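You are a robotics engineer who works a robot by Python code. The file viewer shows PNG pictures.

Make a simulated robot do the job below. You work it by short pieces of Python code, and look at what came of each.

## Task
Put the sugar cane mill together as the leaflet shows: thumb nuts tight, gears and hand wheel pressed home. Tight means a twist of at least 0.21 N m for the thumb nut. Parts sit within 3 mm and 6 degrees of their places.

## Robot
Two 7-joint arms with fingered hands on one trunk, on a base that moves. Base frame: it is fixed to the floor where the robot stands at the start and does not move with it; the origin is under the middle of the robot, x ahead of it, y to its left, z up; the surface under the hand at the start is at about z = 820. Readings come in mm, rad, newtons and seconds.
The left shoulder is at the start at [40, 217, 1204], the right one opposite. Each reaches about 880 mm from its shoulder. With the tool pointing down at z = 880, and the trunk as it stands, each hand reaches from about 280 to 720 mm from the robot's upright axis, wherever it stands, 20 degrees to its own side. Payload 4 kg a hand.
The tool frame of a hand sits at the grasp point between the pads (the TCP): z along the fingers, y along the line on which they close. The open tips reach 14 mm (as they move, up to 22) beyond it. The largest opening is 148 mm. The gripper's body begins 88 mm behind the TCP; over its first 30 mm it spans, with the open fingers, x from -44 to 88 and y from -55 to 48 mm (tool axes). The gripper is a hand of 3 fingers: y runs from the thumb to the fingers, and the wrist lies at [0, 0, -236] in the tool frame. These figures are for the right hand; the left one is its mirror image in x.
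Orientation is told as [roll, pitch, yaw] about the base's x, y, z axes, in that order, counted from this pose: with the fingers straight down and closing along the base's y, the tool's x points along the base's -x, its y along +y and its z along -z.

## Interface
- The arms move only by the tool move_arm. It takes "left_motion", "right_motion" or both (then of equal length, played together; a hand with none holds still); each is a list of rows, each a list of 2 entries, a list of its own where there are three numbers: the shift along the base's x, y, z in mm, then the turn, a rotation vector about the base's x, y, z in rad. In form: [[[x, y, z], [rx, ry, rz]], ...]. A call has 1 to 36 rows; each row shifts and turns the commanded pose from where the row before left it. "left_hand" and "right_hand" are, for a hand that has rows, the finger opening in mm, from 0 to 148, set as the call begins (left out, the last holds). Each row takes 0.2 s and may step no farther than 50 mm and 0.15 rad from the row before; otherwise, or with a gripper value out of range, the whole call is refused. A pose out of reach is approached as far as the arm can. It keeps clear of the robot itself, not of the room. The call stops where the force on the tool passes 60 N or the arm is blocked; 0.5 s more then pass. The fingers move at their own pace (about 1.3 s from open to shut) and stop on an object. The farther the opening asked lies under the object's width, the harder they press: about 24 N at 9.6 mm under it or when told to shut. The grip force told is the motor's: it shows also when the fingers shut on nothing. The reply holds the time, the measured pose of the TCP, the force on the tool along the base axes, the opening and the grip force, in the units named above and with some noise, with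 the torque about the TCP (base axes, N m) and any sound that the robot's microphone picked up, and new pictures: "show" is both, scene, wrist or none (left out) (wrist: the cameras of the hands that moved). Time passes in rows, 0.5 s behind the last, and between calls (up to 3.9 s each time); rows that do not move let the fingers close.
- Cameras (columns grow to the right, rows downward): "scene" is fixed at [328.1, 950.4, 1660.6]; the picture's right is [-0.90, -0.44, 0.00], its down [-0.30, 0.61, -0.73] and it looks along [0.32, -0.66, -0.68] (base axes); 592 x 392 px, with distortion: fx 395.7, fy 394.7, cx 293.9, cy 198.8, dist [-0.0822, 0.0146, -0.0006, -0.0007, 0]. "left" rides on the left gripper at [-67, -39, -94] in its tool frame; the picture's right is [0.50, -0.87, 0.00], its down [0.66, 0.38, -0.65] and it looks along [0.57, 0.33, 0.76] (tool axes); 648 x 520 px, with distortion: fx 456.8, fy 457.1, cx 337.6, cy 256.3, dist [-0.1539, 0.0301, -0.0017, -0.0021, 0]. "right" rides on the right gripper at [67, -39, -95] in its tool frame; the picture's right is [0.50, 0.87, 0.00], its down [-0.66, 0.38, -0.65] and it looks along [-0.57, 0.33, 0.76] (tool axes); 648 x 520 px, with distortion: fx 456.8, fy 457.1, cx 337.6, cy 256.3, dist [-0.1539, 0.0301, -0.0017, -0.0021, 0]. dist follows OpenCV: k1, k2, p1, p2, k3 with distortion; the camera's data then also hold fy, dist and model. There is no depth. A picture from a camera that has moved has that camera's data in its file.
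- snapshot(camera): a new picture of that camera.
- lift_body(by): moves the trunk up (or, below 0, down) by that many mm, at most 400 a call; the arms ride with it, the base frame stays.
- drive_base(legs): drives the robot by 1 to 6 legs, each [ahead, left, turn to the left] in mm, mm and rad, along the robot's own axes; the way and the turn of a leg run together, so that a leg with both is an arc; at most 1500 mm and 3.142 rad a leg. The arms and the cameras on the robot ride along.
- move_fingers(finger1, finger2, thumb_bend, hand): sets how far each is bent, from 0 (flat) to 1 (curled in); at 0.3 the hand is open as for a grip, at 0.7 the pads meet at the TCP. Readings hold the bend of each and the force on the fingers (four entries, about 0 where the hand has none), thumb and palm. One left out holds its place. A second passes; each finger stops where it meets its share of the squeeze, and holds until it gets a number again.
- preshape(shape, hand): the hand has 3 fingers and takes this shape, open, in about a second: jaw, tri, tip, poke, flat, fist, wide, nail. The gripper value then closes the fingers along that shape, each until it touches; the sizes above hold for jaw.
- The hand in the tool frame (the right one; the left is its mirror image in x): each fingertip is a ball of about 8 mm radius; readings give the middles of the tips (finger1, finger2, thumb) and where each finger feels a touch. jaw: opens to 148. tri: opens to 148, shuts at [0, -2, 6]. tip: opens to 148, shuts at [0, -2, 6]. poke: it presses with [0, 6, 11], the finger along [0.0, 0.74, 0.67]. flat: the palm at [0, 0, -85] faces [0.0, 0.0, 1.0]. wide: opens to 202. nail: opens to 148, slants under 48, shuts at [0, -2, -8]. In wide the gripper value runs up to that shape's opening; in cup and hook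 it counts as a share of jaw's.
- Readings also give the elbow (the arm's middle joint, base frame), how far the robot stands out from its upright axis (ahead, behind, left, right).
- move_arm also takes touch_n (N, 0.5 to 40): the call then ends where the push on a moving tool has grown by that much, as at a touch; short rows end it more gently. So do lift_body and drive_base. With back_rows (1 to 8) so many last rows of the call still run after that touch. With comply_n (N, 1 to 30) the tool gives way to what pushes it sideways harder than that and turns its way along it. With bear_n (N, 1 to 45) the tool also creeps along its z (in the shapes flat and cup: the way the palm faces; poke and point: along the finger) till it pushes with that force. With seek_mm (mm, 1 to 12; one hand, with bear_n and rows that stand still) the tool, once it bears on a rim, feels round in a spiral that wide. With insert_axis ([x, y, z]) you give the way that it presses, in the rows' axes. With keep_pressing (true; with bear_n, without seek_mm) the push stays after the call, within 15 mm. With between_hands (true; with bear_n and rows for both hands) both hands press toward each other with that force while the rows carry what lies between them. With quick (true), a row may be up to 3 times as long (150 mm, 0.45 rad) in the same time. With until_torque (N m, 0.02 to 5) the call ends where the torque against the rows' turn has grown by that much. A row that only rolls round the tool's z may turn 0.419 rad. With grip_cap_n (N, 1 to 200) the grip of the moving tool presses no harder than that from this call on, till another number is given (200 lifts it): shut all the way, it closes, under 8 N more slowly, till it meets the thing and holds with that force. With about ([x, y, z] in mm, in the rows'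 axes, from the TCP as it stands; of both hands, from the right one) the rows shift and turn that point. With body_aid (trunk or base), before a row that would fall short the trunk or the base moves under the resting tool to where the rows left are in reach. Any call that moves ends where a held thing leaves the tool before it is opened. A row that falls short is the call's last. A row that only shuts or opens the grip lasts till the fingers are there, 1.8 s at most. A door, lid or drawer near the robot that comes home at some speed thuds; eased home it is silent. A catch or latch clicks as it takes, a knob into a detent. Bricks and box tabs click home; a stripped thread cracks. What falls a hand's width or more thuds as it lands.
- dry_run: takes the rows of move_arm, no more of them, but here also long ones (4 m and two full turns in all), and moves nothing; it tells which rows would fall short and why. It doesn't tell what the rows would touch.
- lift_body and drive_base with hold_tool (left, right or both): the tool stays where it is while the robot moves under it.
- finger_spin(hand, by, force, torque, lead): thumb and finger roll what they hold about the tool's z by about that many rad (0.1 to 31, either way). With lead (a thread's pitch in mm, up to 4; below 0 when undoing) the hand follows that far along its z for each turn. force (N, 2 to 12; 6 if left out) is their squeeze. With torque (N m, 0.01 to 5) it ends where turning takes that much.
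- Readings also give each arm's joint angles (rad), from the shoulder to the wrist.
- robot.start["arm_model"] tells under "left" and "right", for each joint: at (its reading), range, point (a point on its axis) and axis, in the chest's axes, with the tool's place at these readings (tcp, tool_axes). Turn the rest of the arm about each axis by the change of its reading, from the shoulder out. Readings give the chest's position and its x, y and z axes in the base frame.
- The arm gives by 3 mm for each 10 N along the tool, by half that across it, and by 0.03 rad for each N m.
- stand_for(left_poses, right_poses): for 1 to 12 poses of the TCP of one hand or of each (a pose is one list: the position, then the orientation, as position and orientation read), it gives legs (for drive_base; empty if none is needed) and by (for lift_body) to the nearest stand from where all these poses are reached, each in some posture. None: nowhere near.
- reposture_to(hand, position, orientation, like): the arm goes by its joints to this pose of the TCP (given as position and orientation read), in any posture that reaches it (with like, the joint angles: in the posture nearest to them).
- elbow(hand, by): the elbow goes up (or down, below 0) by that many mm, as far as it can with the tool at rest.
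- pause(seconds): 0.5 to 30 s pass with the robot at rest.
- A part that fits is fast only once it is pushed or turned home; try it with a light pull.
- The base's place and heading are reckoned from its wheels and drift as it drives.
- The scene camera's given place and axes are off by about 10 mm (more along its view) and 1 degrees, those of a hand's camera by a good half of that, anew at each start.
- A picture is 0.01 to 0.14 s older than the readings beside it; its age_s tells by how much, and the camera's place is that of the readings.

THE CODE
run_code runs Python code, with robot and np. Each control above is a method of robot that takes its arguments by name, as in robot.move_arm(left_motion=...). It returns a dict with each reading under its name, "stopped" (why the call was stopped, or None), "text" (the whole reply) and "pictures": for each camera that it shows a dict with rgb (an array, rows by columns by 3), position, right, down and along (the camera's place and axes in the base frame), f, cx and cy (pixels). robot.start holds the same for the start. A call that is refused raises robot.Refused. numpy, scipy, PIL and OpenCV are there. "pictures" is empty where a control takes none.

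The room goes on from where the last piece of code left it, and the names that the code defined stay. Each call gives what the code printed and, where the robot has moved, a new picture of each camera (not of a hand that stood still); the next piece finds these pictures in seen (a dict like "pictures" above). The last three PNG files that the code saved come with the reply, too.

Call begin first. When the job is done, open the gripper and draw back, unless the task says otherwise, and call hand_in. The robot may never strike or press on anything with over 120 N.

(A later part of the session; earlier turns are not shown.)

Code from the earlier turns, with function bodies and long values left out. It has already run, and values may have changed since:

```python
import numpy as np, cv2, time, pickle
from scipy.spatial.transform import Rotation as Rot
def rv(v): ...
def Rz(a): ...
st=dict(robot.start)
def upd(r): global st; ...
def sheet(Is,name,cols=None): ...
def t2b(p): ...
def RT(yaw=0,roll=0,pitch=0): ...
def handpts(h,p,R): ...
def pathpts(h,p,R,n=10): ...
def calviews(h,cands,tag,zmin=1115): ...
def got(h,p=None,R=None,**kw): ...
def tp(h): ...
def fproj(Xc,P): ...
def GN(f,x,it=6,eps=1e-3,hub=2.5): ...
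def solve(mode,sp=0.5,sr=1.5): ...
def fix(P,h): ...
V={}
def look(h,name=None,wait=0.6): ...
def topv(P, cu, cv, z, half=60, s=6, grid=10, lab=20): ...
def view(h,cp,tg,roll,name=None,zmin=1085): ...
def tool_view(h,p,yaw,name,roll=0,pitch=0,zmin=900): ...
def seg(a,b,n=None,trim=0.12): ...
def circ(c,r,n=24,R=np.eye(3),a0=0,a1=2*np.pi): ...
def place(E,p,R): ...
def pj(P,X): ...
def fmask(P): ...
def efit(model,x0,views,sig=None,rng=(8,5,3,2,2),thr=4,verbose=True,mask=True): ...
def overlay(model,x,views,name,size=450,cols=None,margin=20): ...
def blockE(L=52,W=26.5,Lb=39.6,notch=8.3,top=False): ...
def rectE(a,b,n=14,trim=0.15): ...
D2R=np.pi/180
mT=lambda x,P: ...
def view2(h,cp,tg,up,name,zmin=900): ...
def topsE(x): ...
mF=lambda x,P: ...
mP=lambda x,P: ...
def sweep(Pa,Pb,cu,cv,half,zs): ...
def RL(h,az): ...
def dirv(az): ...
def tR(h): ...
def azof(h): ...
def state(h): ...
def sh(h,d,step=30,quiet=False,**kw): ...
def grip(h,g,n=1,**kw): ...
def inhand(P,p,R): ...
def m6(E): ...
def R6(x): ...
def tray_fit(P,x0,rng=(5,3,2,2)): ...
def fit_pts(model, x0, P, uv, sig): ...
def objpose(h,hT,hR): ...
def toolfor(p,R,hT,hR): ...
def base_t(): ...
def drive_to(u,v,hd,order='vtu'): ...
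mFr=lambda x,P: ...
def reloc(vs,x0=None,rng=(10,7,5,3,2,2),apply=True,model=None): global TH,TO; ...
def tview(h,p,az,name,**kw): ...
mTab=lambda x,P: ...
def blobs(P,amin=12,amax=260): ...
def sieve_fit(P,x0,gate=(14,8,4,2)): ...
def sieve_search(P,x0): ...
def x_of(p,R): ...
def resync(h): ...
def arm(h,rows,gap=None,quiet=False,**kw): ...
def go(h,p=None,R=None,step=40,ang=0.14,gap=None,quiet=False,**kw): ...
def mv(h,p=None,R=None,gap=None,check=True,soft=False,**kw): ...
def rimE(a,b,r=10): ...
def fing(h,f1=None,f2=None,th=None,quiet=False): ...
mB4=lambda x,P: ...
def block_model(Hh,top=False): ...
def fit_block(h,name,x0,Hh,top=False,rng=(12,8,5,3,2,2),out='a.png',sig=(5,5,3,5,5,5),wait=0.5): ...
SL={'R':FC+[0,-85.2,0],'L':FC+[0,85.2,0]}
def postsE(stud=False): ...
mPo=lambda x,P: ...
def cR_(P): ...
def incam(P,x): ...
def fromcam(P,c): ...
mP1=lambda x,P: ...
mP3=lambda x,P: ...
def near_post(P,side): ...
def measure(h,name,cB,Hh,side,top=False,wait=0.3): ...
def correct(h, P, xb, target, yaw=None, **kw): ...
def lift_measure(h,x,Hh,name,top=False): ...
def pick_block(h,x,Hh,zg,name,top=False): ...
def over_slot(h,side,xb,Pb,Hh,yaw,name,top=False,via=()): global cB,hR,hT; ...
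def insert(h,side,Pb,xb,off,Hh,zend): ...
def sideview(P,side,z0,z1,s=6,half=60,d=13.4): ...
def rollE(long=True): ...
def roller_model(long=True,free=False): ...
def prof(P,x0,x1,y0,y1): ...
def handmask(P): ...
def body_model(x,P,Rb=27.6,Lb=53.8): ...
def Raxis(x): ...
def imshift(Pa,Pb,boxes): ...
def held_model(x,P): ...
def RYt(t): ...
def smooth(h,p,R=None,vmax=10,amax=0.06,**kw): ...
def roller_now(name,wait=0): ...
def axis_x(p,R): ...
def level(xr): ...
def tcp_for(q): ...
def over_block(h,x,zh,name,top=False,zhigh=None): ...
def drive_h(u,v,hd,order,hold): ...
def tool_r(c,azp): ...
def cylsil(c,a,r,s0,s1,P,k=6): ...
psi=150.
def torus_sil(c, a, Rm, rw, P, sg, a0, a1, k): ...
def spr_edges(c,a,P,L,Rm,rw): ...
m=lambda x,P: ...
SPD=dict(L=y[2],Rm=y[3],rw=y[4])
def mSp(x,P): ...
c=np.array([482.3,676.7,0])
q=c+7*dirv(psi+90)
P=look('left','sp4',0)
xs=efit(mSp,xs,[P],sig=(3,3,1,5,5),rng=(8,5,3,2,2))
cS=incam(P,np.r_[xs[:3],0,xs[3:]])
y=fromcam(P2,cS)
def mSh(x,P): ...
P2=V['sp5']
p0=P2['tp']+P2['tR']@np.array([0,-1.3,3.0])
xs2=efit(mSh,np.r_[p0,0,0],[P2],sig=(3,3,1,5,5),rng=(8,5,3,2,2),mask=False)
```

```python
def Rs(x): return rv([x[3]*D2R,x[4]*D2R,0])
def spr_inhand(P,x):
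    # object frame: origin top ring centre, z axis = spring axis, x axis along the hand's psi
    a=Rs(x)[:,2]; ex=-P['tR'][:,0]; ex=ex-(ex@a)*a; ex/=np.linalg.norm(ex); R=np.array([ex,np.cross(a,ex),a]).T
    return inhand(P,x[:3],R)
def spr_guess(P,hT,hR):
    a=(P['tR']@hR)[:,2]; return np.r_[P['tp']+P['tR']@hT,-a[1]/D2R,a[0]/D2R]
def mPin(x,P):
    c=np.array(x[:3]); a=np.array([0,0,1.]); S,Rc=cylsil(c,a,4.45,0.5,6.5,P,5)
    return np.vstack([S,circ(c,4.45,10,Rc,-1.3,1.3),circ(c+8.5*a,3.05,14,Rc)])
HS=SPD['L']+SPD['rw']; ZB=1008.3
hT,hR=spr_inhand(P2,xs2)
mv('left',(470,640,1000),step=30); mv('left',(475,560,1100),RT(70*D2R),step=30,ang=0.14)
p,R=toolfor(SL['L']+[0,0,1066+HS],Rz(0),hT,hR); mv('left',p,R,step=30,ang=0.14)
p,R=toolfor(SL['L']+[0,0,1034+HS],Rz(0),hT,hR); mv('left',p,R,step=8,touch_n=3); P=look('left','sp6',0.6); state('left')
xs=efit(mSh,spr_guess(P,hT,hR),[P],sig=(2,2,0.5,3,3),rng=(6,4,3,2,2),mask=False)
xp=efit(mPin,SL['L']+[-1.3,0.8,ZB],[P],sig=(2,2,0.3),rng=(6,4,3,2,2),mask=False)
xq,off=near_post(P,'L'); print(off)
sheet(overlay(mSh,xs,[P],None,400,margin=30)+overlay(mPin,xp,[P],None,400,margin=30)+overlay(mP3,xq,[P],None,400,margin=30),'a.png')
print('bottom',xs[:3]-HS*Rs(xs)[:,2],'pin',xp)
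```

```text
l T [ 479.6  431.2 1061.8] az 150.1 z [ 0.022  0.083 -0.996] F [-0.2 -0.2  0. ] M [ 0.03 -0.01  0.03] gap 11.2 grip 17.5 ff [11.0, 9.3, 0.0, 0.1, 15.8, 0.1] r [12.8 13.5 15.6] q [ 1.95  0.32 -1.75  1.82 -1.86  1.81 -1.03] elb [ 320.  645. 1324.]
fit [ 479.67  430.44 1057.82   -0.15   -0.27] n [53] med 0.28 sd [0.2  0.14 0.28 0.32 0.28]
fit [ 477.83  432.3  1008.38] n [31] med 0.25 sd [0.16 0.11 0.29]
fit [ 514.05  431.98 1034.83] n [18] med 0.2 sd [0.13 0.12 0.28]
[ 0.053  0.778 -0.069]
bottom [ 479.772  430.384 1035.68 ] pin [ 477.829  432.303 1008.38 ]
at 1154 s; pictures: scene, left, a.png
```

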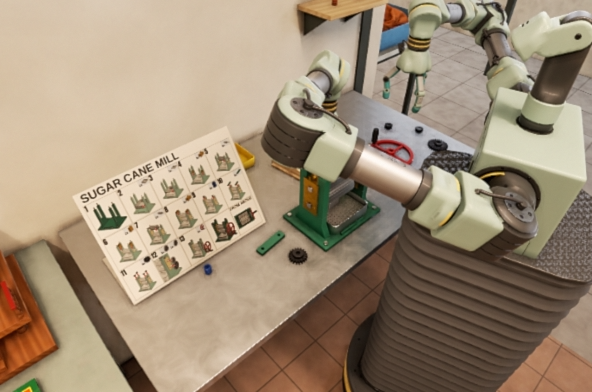

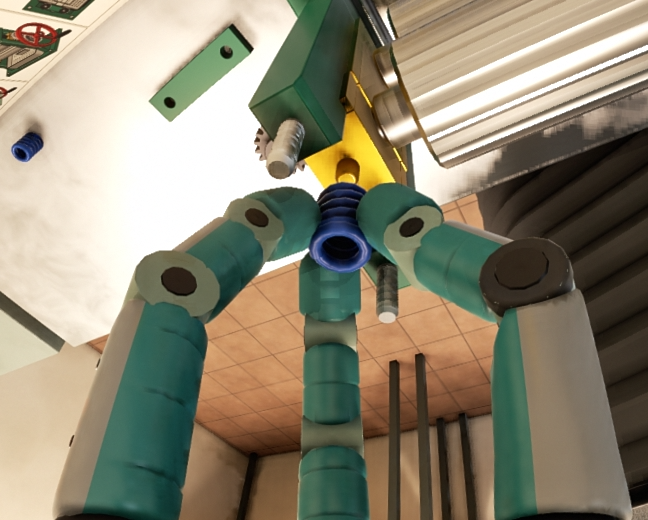

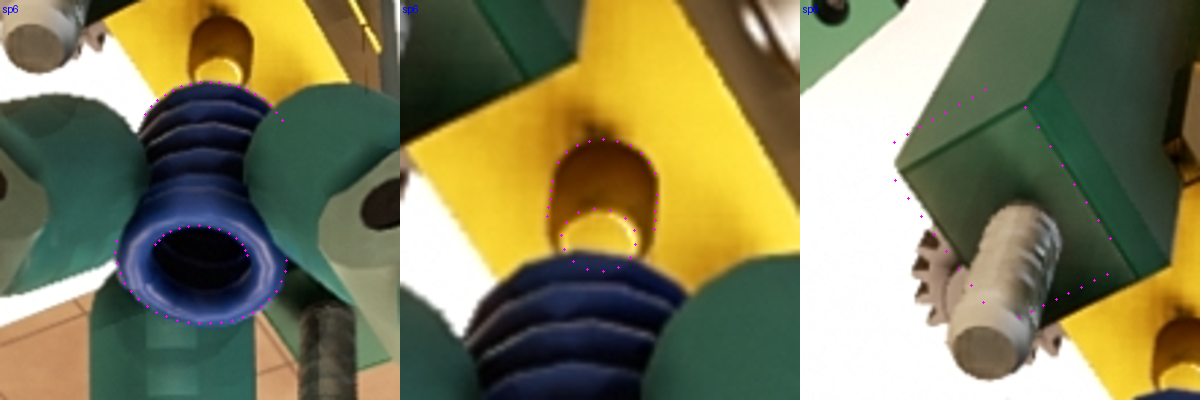

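```python
def meanpose(h,n=3):
    ps=[];Rs_=[]
    for i in range(n):
        upd(robot.pause(seconds=0.5)); ps.append(tp(h)); Rs_.append(tR(h))
    return np.mean(ps,0),Rot.from_matrix(np.array(Rs_)).mean().as_matrix()
def servo(h,hP,target,n=3,tol=0.45,**kw):
    # bring the tool-fixed point hP to target (as measured), by small steps
    for i in range(n):
        p,R=meanpose(h); e=np.array(target)-(p+R@hP); print('  err',e.round(2))
        if np.abs(e[:2]).max()<tol and abs(e[2])<1.5: break
        r=sh(h,e*[0.85,0.85,0.7],step=1.5,quiet=True,**kw)
        if r['stopped']: print(r['stopped']); return r
hT,hR=spr_inhand(P,xs); hB=hT-HS*hR[:,2]
tgt=np.r_[xp[:2],1020.0]
r=sh('left',tgt-(xs[:3]-HS*Rs(xs)[:,2])+[0,0,1],step=2,touch_n=2.5); print(r['stopped'])
servo('left',hB,tgt,touch_n=2.5); P=look('left','sp7',0); state('left')
I=overlay(mPin,xp,[P],None,600,margin=70); sheet(I,'a.png')
```

```text
l T [ 478.6  434.1 1046.2] az 150.1 z [ 0.022  0.083 -0.996] F [ 0.6 -1.6 -0.3] M [-0.01 -0.    0.  ] gap 11.2 grip 18.3 ff [10.9, 9.2, 0.0, 0.0, 15.8, 0.0] r [12.8 13.5 15.6] q [ 1.92  0.33 -1.76  1.84 -1.88  1.79 -1.01] elb [ 320.  651. 1318.]
    {'left_touch': [[-7.3, 4.5, 8.8], [6.1, 4.6, 8.3], [0.1, -11.6, 8.5]], 'stops so far': 1}
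None
  err [-1.1  -1.09 -0.05]
  err [-0.04 -0.61 -1.05]
  err [-1.84  1.3   0.05]
l T [ 477.8  431.3 1044. ] az 150.1 z [ 0.021  0.083 -0.996] F [ 0.7  0.2 -1.3] M [-0.01  0.01 -0.03] gap 11.2 grip 17.7 ff [11.0, 9.2, 0.0, 0.1, 15.8, 0.0] r [12.8 13.5 15.6] q [ 1.92  0.33 -1.76  1.85 -1.88  1.79 -1.  ] elb [ 320.  649. 1318.]
at 1163 s; pictures: scene, left, a.png
```

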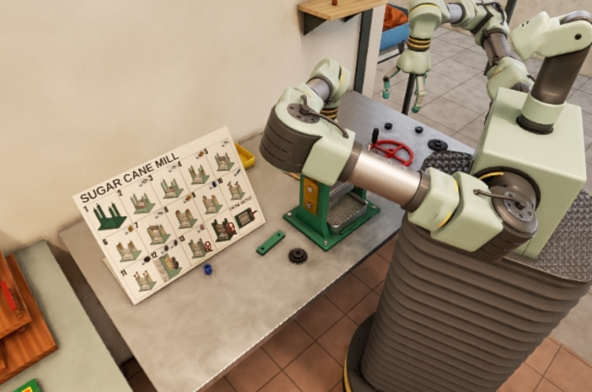

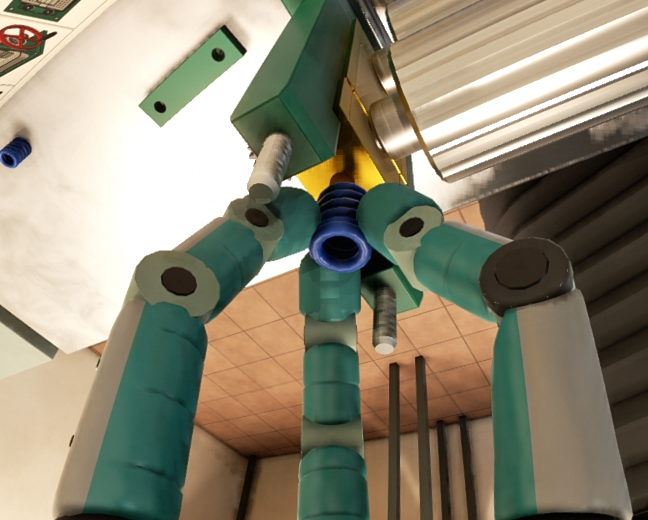

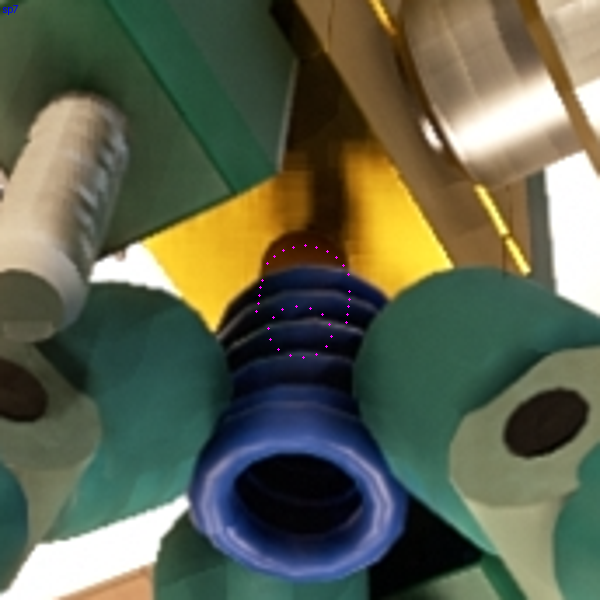

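```python
def mPinB(x,P):
    c=np.array(x[:3]); S,Rc=cylsil(c,np.array([0,0,1.]),4.45,0.5,6.5,P,5); return circ(c,4.45,14,Rc,-1.25,1.25)
xq=efit(mPinB,xp+[1,-0.6,0],[P],sig=(2,2,0.1),rng=(5,3,2,2),mask=False)
b=P['tp']+P['tR']@hB; e=xq-b; print('pin - bottom',e.round(2))
r=sh('left',[e[0]*0.6,e[1]*0.6,-1],step=1,quiet=True)
r=sh('left',[0,0,-11],step=0.8,touch_n=3); print(r['stopped'])
p,R=meanpose('left',2); print('bottom',p+R@hB); state('left'); P=look('left','sp8',0)
```

```text
fit [ 479.51  431.36 1008.38] n [12] med 0.18 sd [0.09 0.11 0.1 ]
pin - bottom [ 1.55  0.85 -9.5 ]
l T [ 477.8  434.  1035.1] az 150.0 z [ 0.02   0.084 -0.996] F [ 2.  -0.1  0.6] M [-0.03 -0.   -0.02] gap 11.2 grip 19.9 ff [11.9, 10.9, 0.0, 0.0, 16.2, 0.1] r [14.4 13.2 15.6] q [ 1.9   0.33 -1.77  1.86 -1.9   1.77 -0.98] elb [ 322.  650. 1307.]
    {'left_touch': [[-8.1, 3.3, 9.5], [7.1, 4.6, 8.3], [-0.1, -11.5, 8.2]], 'stops so far': 1, 'stopped in row 14 (left hand)': "the force on the tool changed by as much as was asked; the commanded pose now lies on the row's line, as far along as the tool got"}
stopped in row 14 (left hand): the force on the tool changed by as much as was asked; the commanded pose now lies on the row's line, as far along as the tool got
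bottom [ 477.868  433.169 1008.98 ]
l T [ 477.7  433.9 1035.1] az 150.0 z [ 0.022  0.083 -0.996] F [ 2.1 -0.4  1.5] M [ 0.   -0.01 -0.03] gap 11.2 grip 19.0 ff [11.9, 10.9, 0.1, 0.0, 16.3, 0.0] r [14.4 12.7 15.6] q [ 1.9   0.33 -1.77  1.86 -1.9   1.77 -0.98] elb [ 322.  650. 1307.]
at 1168 s; pictures: scene, left
```

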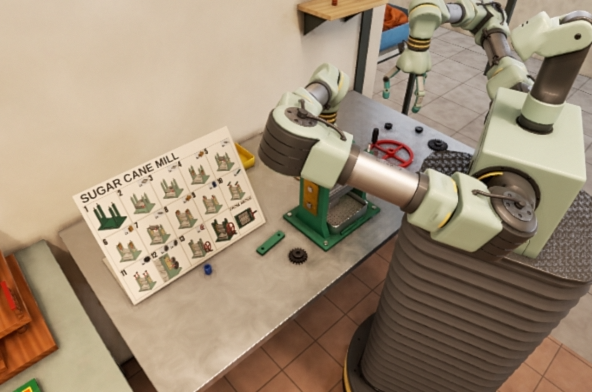

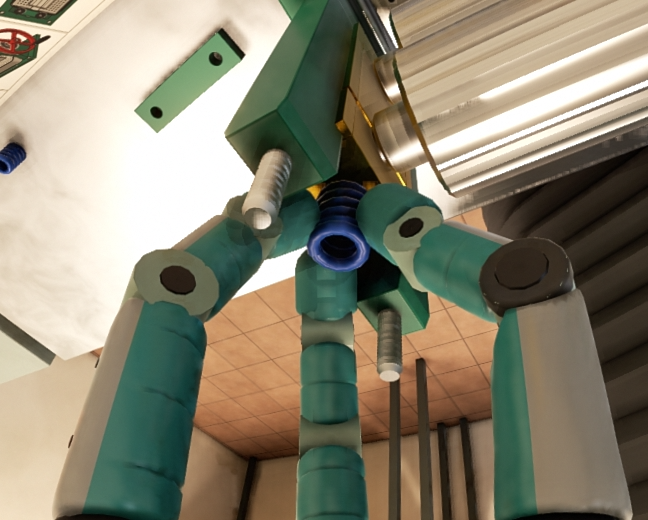

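```python
def spring_release(h,dirp):
    fing(h,0.665,0.665,0.64); sh(h,1.5*dirp,step=1,quiet=True)
    fing(h,th=0.57); sh(h,4*dirp,step=1.5)
    r=sh(h,[0,0,14],step=2,quiet=True,touch_n=5); r=sh(h,[0,0,40],step=8,touch_n=5)
spring_release('left',np.array([0,1.,0]))
P=look('left','sp9',0.5)
xs=efit(mSp,np.r_[xp[:2],ZB+HS,0,0],[P],sig=(2,2,1,3,3),rng=(6,4,3,2,2)); overlay(mSp,xs,[P],'a.png',600,margin=50)
```

```text
l T [ 474.9  434.1 1035. ] az 150.0 z [ 0.022  0.085 -0.996] F [-0.2  2.1  1.6] M [ 0.01 -0.01 -0.02] gap 16.9 grip 2.2 ff [0.8, 1.9, 0.1, 0.0, 0.1, 0.1] r [14.9 11.7 20.2] q [ 1.9   0.33 -1.77  1.86 -1.9   1.77 -0.99] elb [ 322.  650. 1307.]
   bend [0.66, 0.69, 0.64] tips [[-12.7, 7.7, 5.9], [8.2, 8.4, 5.9], [0.5, -20.2, 7.1]] [[-7.5, 3.6, 5.9], [8.2, 3.8, 4.8], None]
l T [ 480.5  436.2 1034.9] az 149.9 z [ 0.026  0.082 -0.996] F [4.7 2.7 2. ] M [ 0.    0.   -0.08] gap 25.1 grip 2.8 ff [0.1, 6.0, 0.0, 0.1, 0.0, 0.0] r [ 9.4 16.7 34. ] q [ 1.9   0.33 -1.77  1.86 -1.9   1.77 -0.99] elb [ 324.  653. 1311.]
   bend [0.69, 0.66, 0.56] tips [[-6.8, 6.5, 5.3], [14.6, 8.2, 4.2], [-0.2, -34.0, 6.1]] [None, [21.3, 4.8, 5.7], None]
l T [ 477.5  439.7 1035.6] az 150.0 z [ 0.021  0.083 -0.996] F [0.  0.4 0.2] M [-0.   -0.02  0.  ] gap 25.1 grip 0.5 ff [0.4, 0.0, 0.1, 0.1, 0.0, 0.0] r [ 9.4 23.3 34. ] q [ 1.9   0.34 -1.77  1.86 -1.9   1.77 -1.  ] elb [ 322.  655. 1308.]
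    {'left_touch': [[-3.1, 0.2, 4.9], None, None], 'stops so far': 1}
l T [ 477.6  439.8 1088.8] az 150.0 z [ 0.023  0.084 -0.996] F [0.1 0.2 0.6] M [-0.01 -0.02 -0.01] gap 25.6 grip 0.2 ff [0.1, 0.1, 0.0, 0.0, 0.0, 0.1] r [ 9.4 16.2 34.1] q [ 2.    0.34 -1.74  1.81 -1.82  1.84 -1.09] elb [ 309.  648. 1343.]
    {'stops so far': 1}
fit [ 477.51  431.25 1031.87    0.31    0.11] n [53] med 0.25 sd [0.24 0.15 0.49 0.3  0.43]
at 1178 s; pictures: scene, left, a.png
```

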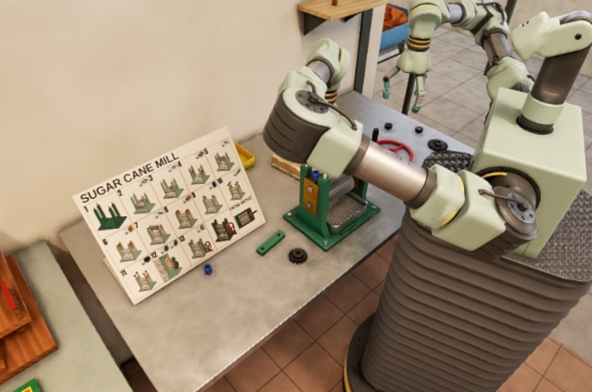

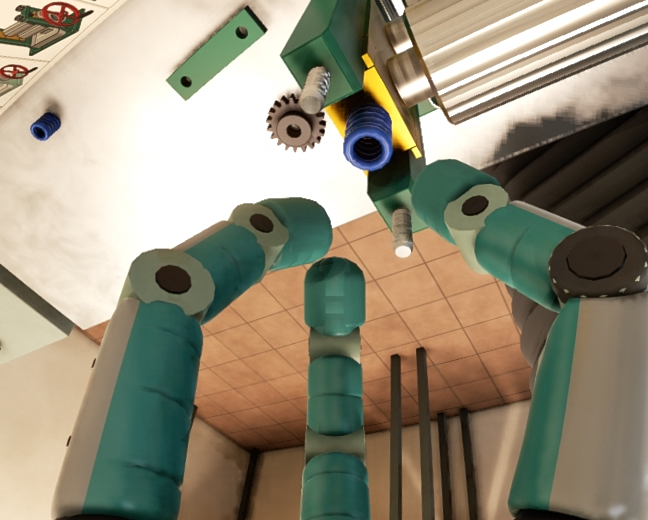

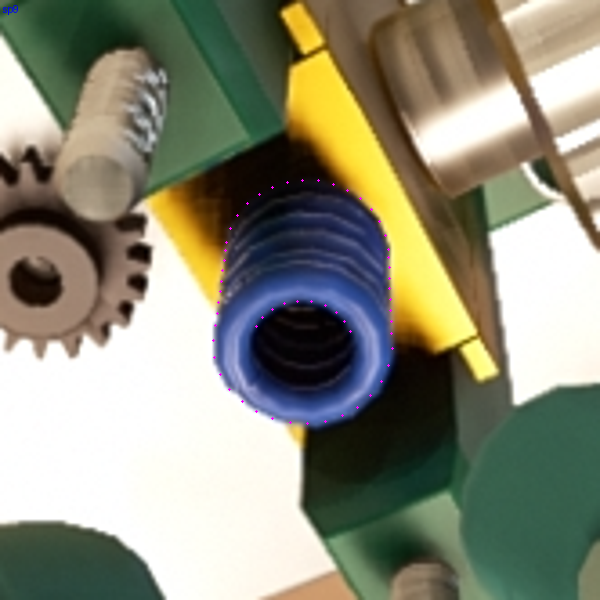

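```python
psi=150.
mv('left',(470,600,1100),RT(70*D2R),gap=40,step=30,ang=0.14)
q=np.array([551,741,0])+7*dirv(psi+90)
mv('left',(500,720,1000),RT(psi*D2R),step=30,ang=0.14); fing('left',0.65,0.65,0.59,quiet=True)
mv('left',np.r_[q[:2],890],step=15,touch_n=4); P=look('left','sq0',0.6); state('left')
xs=efit(mSp,[551.5,740.5,842.1,0,0],[P],sig=(4,4,0.3,0.1,0.1),rng=(14,8,5,3,2,2)); overlay(mSp,xs,[P],'a.png',600,margin=60)
```

```text
l T [547.  734.9 888.2] az -59.9 z [-0.004  0.005 -1.   ] F [ 0.1 -0.2  0.5] M [0.02 0.03 0.04] gap 24.8 grip 0.0 ff [0.0, 0.0, 0.0, 0.0, 0.0, 0.0] r [16.9 17.6 28.3] q [ 1.51  0.62 -1.71  1.08 -2.04  1.67  0.66] elb [ 270.  736. 1176.]
fit [551.13 740.2  842.     0.02  -0.  ] n [58] med 0.24 sd [0.08 0.12 0.25 0.09 0.09]
at 1190 s; pictures: scene, left, a.png
```

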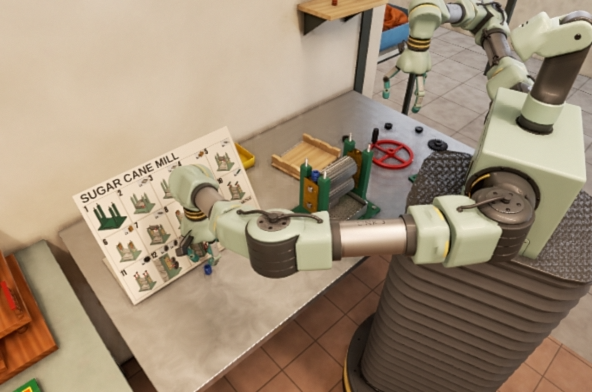

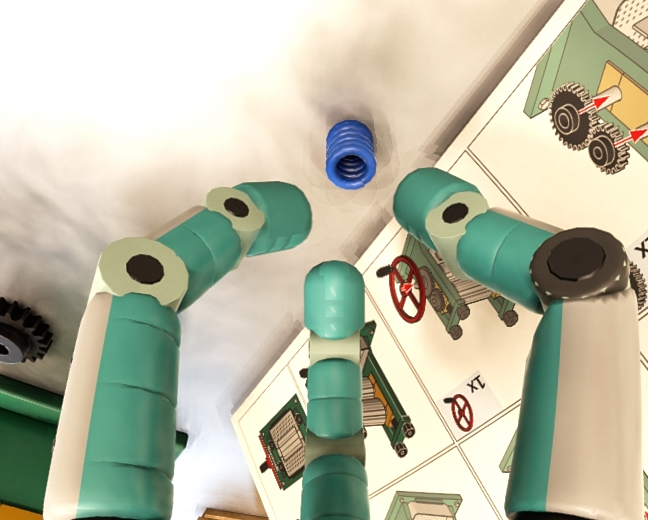

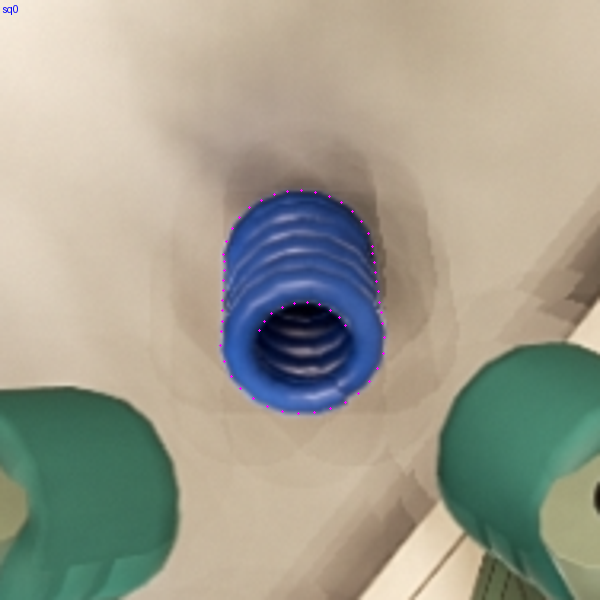

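```python
fing('left',0.638,0.638,0.605,quiet=True)
q=xs[:3]+3.5*dirv(psi+90)+[-0.3,0.3,0]
mv('left',np.r_[q[:2],862],step=8,touch_n=3); mv('left',np.r_[q[:2],844.5],step=3,touch_n=3); upd(robot.pause(seconds=0.5)); state('left')
P=look('left','sq1',0); xs=efit(mSp,xs,[P],sig=(3,3,0.5,0.1,0.1),rng=(8,5,3,2,2))
t=inhand(P,xs[:3],np.eye(3))[0]; print('in tool',t.round(2),st['left_fingertips'])
if abs(t[0])<2 and abs(t[1]+3.5)<2:
    fing('left',0.70,0.70,0.66); upd(robot.pause(seconds=0.5))
    sh('left',[0,0,15],step=4)
    P2=look('left','sq2',0.5); p0=P2['tp']+P2['tR']@np.array([0.5,-1.3,3.3])
    xs2=efit(mSh,np.r_[p0,0,0],[P2],sig=(3,3,1,5,5),rng=(8,5,3,2,2),mask=False); print('in tool',inhand(P2,xs2[:3],np.eye(3))[0].round(2))
    overlay(mSh,xs2,[P2],'a.png',600,margin=30)
```

```text
l T [549.9 738.9 844.5] az -59.9 z [-0.004  0.005 -1.   ] F [-0.8  1.3  0. ] M [0.03 0.01 0.01] gap 25.9 grip 0.1 ff [0.0, 0.0, 0.0, 0.0, 0.0, 0.0] r [20.8 20.5 26. ] q [ 1.42  0.59 -1.7   1.   -2.04  1.59  0.65] elb [ 274.  724. 1151.]
fit [551.5  740.55 841.57   0.03   0.  ] n [54] med 0.26 sd [0.1  0.16 0.26 0.09 0.09]
in tool [ 0.56 -2.26  2.93] [[-18.2, 10.0, 5.4], [17.7, 10.3, 5.9], [0.0, -26.0, 5.3]]
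l T [548.7 738.1 845.7] az -59.9 z [-0.004  0.005 -1.   ] F [1.  0.8 2.3] M [0.01 0.   0.  ] gap 11.1 grip 12.8 ff [8.2, 7.7, 0.0, 0.0, 9.9, 0.1] r [13.8 14.1 16.3] q [ 1.42  0.59 -1.7   1.   -2.04  1.59  0.65] elb [ 274.  723. 1150.]
   bend [0.66, 0.66, 0.67] tips [[-11.0, 8.4, 8.9], [11.7, 7.8, 9.0], [0.1, -16.3, 6.9]] [[-7.9, 3.9, 9.2], [8.0, 4.1, 8.9], [-0.1, -11.1, 7.1]]
l T [549.5 737.6 858.7] az -59.9 z [-0.004  0.005 -1.   ] F [ 0.4 -0.9 -0.3] M [-0.01 -0.01  0.  ] gap 11.0 grip 13.0 ff [7.7, 7.4, 0.0, 0.1, 9.4, 0.0] r [13.8 14.1 15.3] q [ 1.45  0.6  -1.7   1.02 -2.04  1.61  0.65] elb [ 272.  727. 1160.]
    {'left_touch': [[-8.4, 4.3, 8.5], [8.2, 4.4, 8.3], [0.8, -9.6, 6.4]], 'stops so far': 1}
fit [550.33 737.26 856.39   5.07  -3.66] n [53] med 0.25 sd [0.12 0.2  0.28 0.29 0.3 ]
in tool [0.68 0.52 3.  ]
at 1198 s; pictures: scene, left, a.png
```

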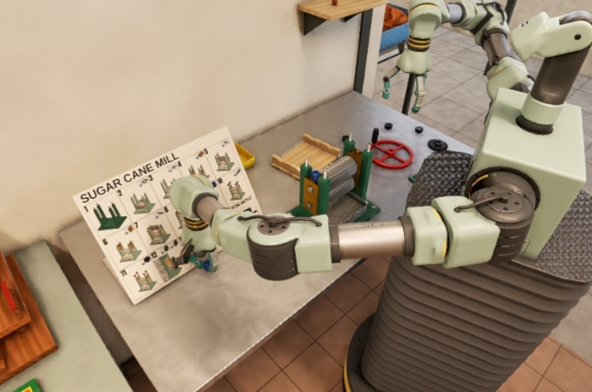

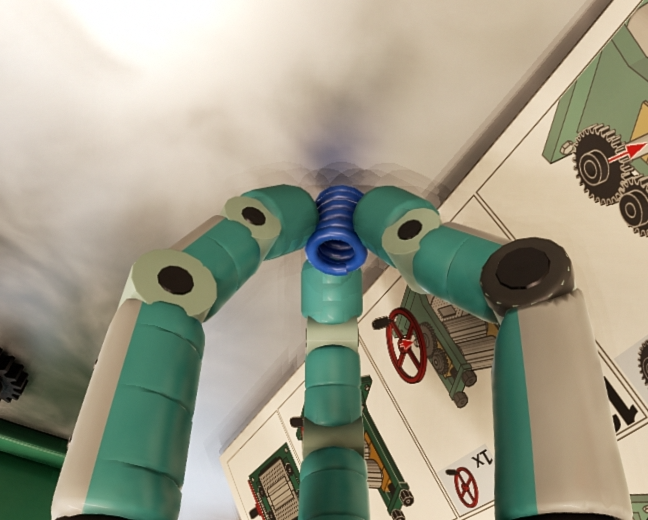

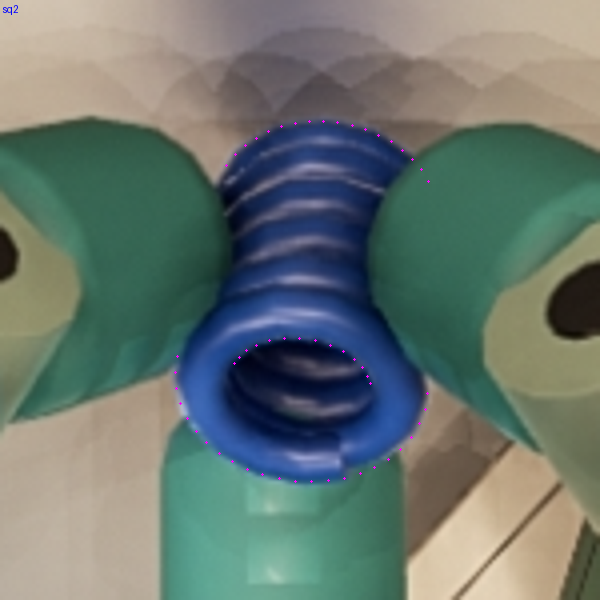

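```python
hT,hR=spr_inhand(P2,xs2)
mv('left',(510,700,1000),step=25); mv('left',(475,560,1100),RT(70*D2R),step=30,ang=0.14)
p,R=toolfor(SL['R']+[0,0,1070+HS],Rz(0),hT,hR); mv('left',p,R,step=30,ang=0.14)
p,R=toolfor(SL['R']+[-2,0.8,1036+HS],Rz(0),hT,hR); mv('left',p,R,step=8,touch_n=3); P=look('left','sq3',0.6); state('left')
xs=efit(mSh,spr_guess(P,hT,hR),[P],sig=(2,2,0.5,3,3),rng=(6,4,3,2,2),mask=False)
xp=efit(mPin,SL['R']+[-2.2,0.8,ZB],[P],sig=(2,2,0.3),rng=(6,4,3,2,2),mask=False)
sheet(overlay(mSh,xs,[P],None,500,margin=30)+overlay(mPin,xp,[P],None,500,margin=30),'a.png')
print('bottom',xs[:3]-HS*Rs(xs)[:,2],'pin',xp)
```

```text
l T [ 480.3  261.8 1062.2] az 150.1 z [ 0.016  0.105 -0.994] F [ 0.4  0.3 -1. ] M [-0.02  0.   -0.01] gap 10.8 grip 12.0 ff [7.5, 7.3, 0.0, 0.0, 9.6, 0.0] r [13.8 14.1 15.3] q [ 1.95 -0.11 -1.68  1.61 -1.82  1.83 -0.82] elb [ 377.  500. 1330.]
fit [ 478.63  261.71 1058.67   -0.83    0.  ] n [54] med 0.27 sd [0.19 0.14 0.26 0.33 0.29]
fit [ 478.23  261.65 1008.32] n [33] med 0.24 sd [0.16 0.12 0.29]
bottom [ 478.63   261.391 1036.532] pin [ 478.232  261.649 1008.325]
at 1209 s; pictures: scene, left, a.png
```

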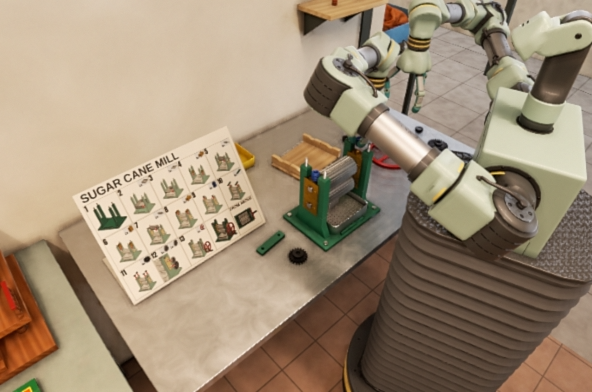

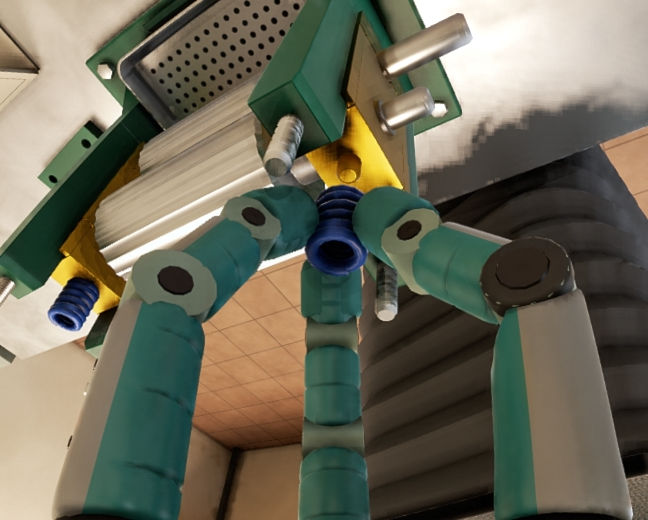

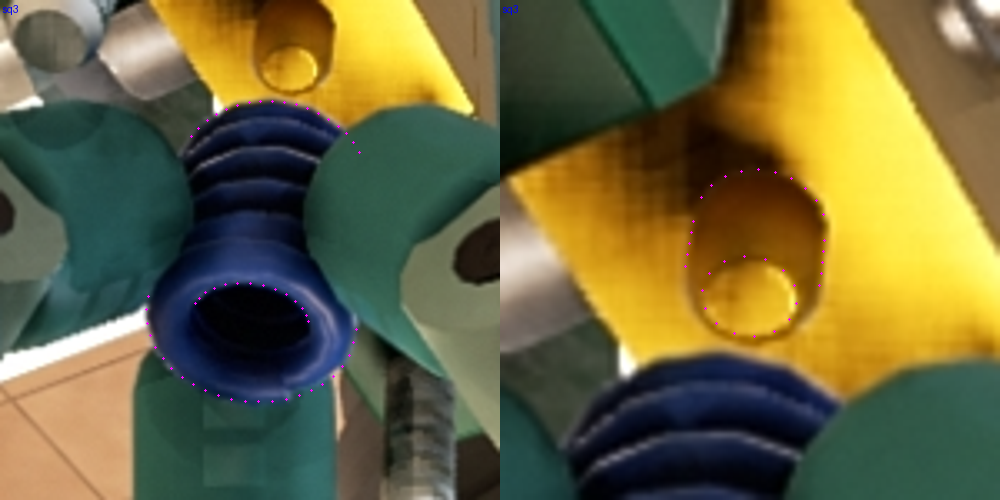

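```python
hT,hR=spr_inhand(P,xs); hB=hT-HS*hR[:,2]
r=sh('left',np.r_[xp[:2],1020.5]-(xs[:3]-HS*Rs(xs)[:,2]),step=2,touch_n=2.5); print(r['stopped'])
P=look('left','sq4',0.6)
xq=efit(mPinB,xp,[P],sig=(2,2,0.1),rng=(6,4,3,2,2),mask=False); sheet(overlay(mPin,xq,[P],None,600,margin=70),'a.png')
b=P['tp']+P['tR']@hB; e=xq-b; print('pin - bottom',e.round(2))
if np.abs(e[:2]).max()<2.5:
    r=sh('left',[e[0]*0.6,e[1]*0.6,-1],step=1,quiet=True)
    r=sh('left',[0,0,e[2]-0.5],step=0.8,touch_n=3); print(r['stopped'])
    p,R=meanpose('left',2); print('bottom',p+R@hB); state('left')
```

```text
l T [ 478.9  261.8 1044.7] az 150.1 z [ 0.016  0.104 -0.994] F [0.3 0.1 0.1] M [ 0.    0.   -0.01] gap 10.8 grip 12.3 ff [7.7, 7.3, 0.0, 0.0, 9.5, 0.1] r [13.8 14.1 15.3] q [ 1.92 -0.11 -1.69  1.63 -1.84  1.81 -0.79] elb [ 378.  499. 1321.]
    {'left_touch': [[-8.0, 3.7, 8.9], [8.5, 5.3, 7.6], [0.1, -9.8, 8.1]], 'stops so far': 1}
None
fit [ 478.33  261.   1008.32] n [13] med 0.44 sd [0.1  0.11 0.1 ]
pin - bottom [  1.18  -0.3  -10.61]
l T [ 479.7  262.4 1038. ] az 150.1 z [ 0.015  0.105 -0.994] F [ 0.2  0.7 -0.8] M [ 0.04 -0.03 -0.01] gap 12.9 grip 8.3 ff [5.8, 5.4, 0.0, 0.1, 4.7, 0.0] r [11.1 12.1 20.2] q [ 1.91 -0.11 -1.7   1.62 -1.84  1.8  -0.79] elb [ 381.  501. 1314.]
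    {'left_touch': [[-5.9, 2.1, 7.5], [6.6, 1.3, 7.2], [0.0, -14.0, 6.6]], 'stops so far': 1, 'stopped in row 10 (left hand)': "the force on the tool changed by as much as was asked; the commanded pose now lies on the row's line, as far along as the tool got"}
stopped in row 10 (left hand): the force on the tool changed by as much as was asked; the commanded pose now lies on the row's line, as far along as the tool got
bottom [ 478.216  261.844 1013.733]
l T [ 479.9  262.3 1039.4] az 150.1 z [ 0.016  0.104 -0.994] F [ 0.3 -0.4 -1.2] M [-0.01 -0.    0.03] gap 11.8 grip 13.0 ff [7.8, 7.1, 0.0, 0.1, 11.1, 0.1] r [14.2 13.3 15.7] q [ 1.91 -0.11 -1.7   1.63 -1.84  1.79 -0.78] elb [ 382.  501. 1316.]
at 1216 s; pictures: scene, left, a.png
```

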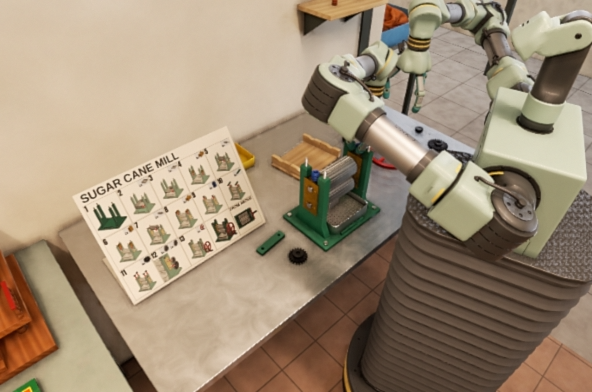

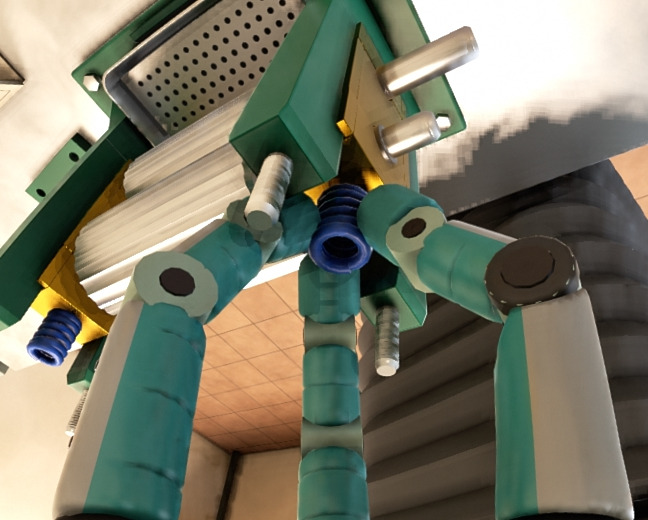

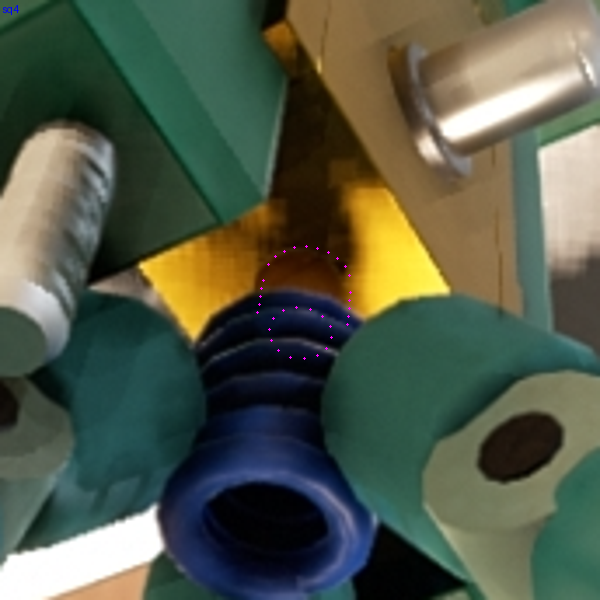

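```python
P=look('left','sq5',0.5)
xs=efit(mSh,spr_guess(P,hT,hR),[P],sig=(2,2,1,3,3),rng=(8,6,4,3,2,2),mask=False)
xq=efit(mPinB,xp,[P],sig=(2,2,0.1),rng=(6,4,3,2,2),mask=False)
xo=efit(mP3,SL['R']+[33.6-2.3,0.6,1034.9],[P],sig=(2,2,.3),rng=(5,4,3,2,2),mask=False)
print('bottom',xs[:3]-HS*Rs(xs)[:,2],'pin',xq,'slot from post',xo-[33.6,0,0])
sheet(overlay(mSh,xs,[P],None,600,margin=40)+overlay(mP3,xo,[P],None,600,margin=40),'a.png')
```

```text
fit [ 478.69  261.87 1035.16   -2.12    1.17] n [52] med 0.3 sd [0.22 0.16 0.3  0.34 0.3 ]
fit [ 477.87  262.57 1008.33] n [14] med 0.57 sd [0.11 0.12 0.1 ]
fit [ 511.54  261.34 1034.19] n [30] med 0.26 sd [0.09 0.12 0.23]
bottom [ 478.236  261.049 1013.035] pin [ 477.874  262.568 1008.327] slot from post [ 477.941  261.339 1034.192]
at 1217 s; pictures: scene, a.png
```

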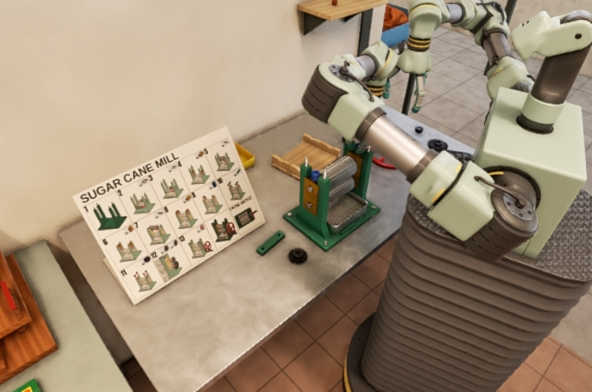

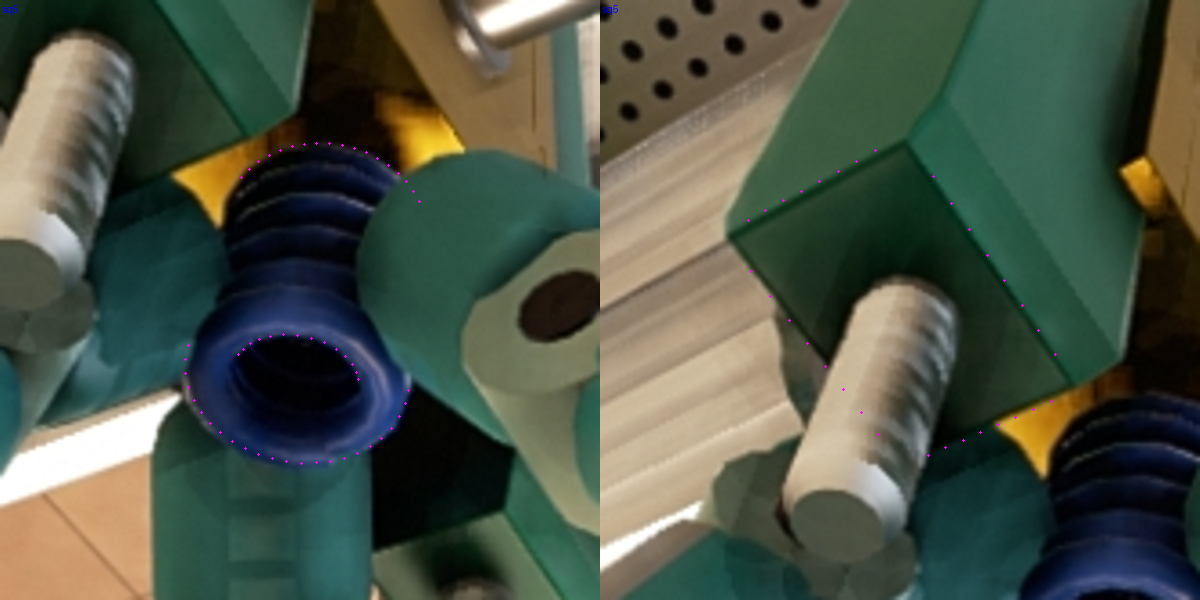

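```python
sh('left',[-0.3,1.3,0],step=1,quiet=True)
r=sh('left',[0,0,-4.5],step=0.7,touch_n=4); print(r['stopped'])
p,R=meanpose('left',2); print('bottom',p+R@hB); state('left')
spring_release('left',np.array([0,1.,0]))
P=look('left','sq6',0.5)
xs=efit(mSp,np.r_[xp[:2],ZB+HS,0,0],[P],sig=(2,2,1,3,3),rng=(6,4,3,2,2)); overlay(mSp,xs,[P],'a.png',600,margin=50)
```

```text
l T [ 479.3  264.3 1034.3] az 150.1 z [ 0.016  0.105 -0.994] F [-0.8  0.   0.3] M [ 0.01 -0.03  0.03] gap 12.2 grip 12.4 ff [8.4, 7.2, 0.0, 0.1, 8.6, 0.0] r [12.3 13.2 17.3] q [ 1.9  -0.11 -1.71  1.64 -1.85  1.79 -0.78] elb [ 380.  501. 1312.]
    {'left_touch': [[-6.4, 3.9, 8.1], [6.9, 4.8, 7.7], [0.2, -11.5, 6.6]], 'stops so far': 1}
None
bottom [ 477.754  263.518 1008.632]
l T [ 479.5  263.9 1034.3] az 150.1 z [ 0.016  0.105 -0.994] F [-1.   0.4  0.3] M [0.01 0.03 0.  ] gap 12.3 grip 11.7 ff [8.4, 7.3, 0.0, 0.0, 8.3, 0.0] r [13.7 13.2 17.3] q [ 1.9  -0.11 -1.71  1.63 -1.85  1.79 -0.78] elb [ 380.  501. 1312.]
l T [ 478.6  263.4 1035.4] az 150.1 z [ 0.016  0.105 -0.994] F [-0.4  2.   2.7] M [ 0.03 -0.01  0.  ] gap 13.5 grip 4.7 ff [4.3, 3.6, 0.1, 0.0, 2.9, 0.0] r [13.5 13.7 17.3] q [ 1.9  -0.11 -1.71  1.63 -1.85  1.79 -0.78] elb [ 379.  500. 1313.]
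   bend [0.67, 0.67, 0.64] tips [[-10.1, 8.9, 6.5], [10.9, 8.3, 5.9], [0.1, -17.3, 6.7]] [[-9.3, 5.4, 6.2], [7.4, 4.7, 6.3], [-0.8, -11.5, 6.0]]
l T [ 479.3  265.9 1035.9] az 150.2 z [ 0.015  0.106 -0.994] F [0.8 2.6 5.3] M [ 0.08 -0.   -0.03] gap 28.6 grip 4.7 ff [4.5, 5.6, 0.0, 0.0, 0.0, 0.1] r [16.9 17.4 32.8] q [ 1.9  -0.1  -1.71  1.63 -1.85  1.79 -0.78] elb [ 380.  501. 1314.]
   bend [0.66, 0.66, 0.55] tips [[-14.1, 9.3, 4.8], [15.2, 8.4, 4.6], [-0.2, -32.8, 3.1]] [[-20.0, 4.8, 7.6], [21.3, 5.3, 7.1], None]
l T [ 478.5  269.2 1034.6] az 150.1 z [ 0.016  0.102 -0.995] F [-0.1 -0.8 -0.6] M [ 0.01 -0.01  0.  ] gap 28.3 grip 0.1 ff [0.0, 0.1, 0.0, 0.1, 0.1, 0.0] r [15.7 14.7 32.9] q [ 1.9  -0.1  -1.71  1.65 -1.85  1.78 -0.78] elb [ 381.  506. 1314.]
    {'stops so far': 1, 'stopped in row 3 (left hand)': 'the held thing left the tool; the commanded pose is now the measured one'}
l T [ 478.7  269.  1088.8] az 150.1 z [ 0.014  0.102 -0.995] F [-0.1 -0.  -0.4] M [ 0.01 -0.01  0.01] gap 28.8 grip 0.1 ff [0.0, 0.1, 0.1, 0.0, 0.0, 0.0] r [15.7 16.1 34.2] q [ 2.   -0.09 -1.66  1.6  -1.78  1.86 -0.87] elb [ 366.  501. 1350.]
    {'stops so far': 1}
fit [ 478.31  261.71 1031.56   -0.3    -0.21] n [57] med 0.26 sd [0.25 0.16 0.49 0.31 0.35]
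at 1230 s; pictures: scene, left, a.png
```

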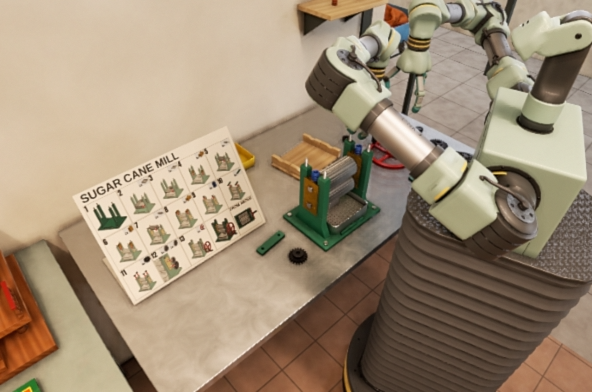

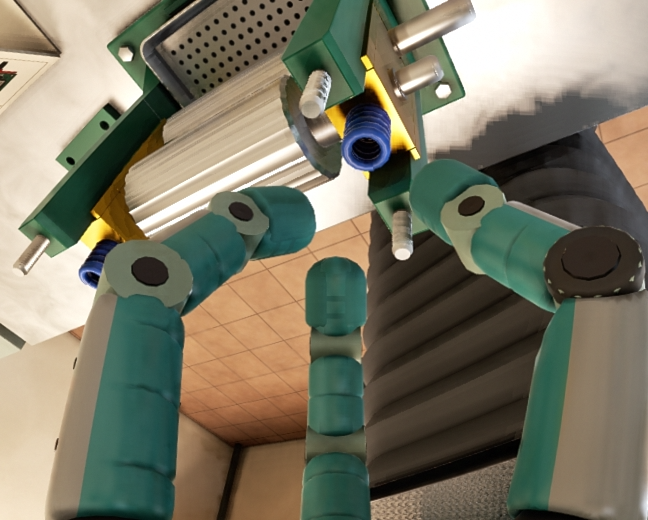

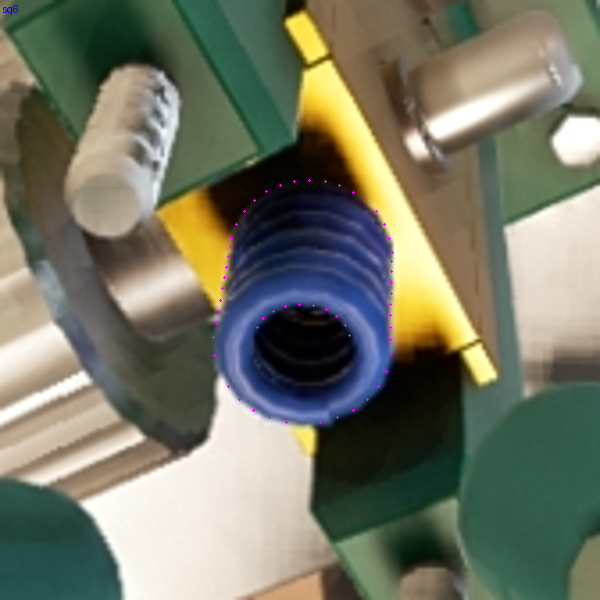

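```python
mv('left',(470,570,1110),RT(30*D2R),gap=70,step=35,ang=0.14)
P1=tview('left',(490,590,950),200,'ba0',step=30,ang=0.14)
P2=tview('left',(505,565,890),245.5,'ba1',step=20,ang=0.14)
sheet([topv(P1,514,560,828,(30,60),6),topv(P2,514,560,828,(30,60),6)],'a.png')
```

```text
l T [489.6 590.5 948.5] az -159.8 z [ 0.006  0.003 -1.   ] F [ 0.1 -0.5 -0.1] M [-0.01 -0.03  0.  ] gap 69.4 grip 0.0 ff [0.0, 0.1, 0.0, 0.1, 0.1, 0.0] r [42.1 43.1 42.2] q [ 1.72  0.65 -1.84  1.72 -1.98  1.64 -0.49] elb [ 256.  742. 1238.]
l T [505.6 563.4 891.2] az -114.5 z [-0.003 -0.001 -1.   ] F [ 0.1 -0.6  0.9] M [-0.04  0.01  0.  ] gap 69.4 grip 0.2 ff [0.0, 0.0, 0.1, 0.0, 0.0, 0.0] r [42.1 43.1 42.2] q [ 1.54  0.58 -1.76  1.65 -2.1   1.64  0.34] elb [ 279.  724. 1187.]
at 1237 s; pictures: scene, left, a.png
```

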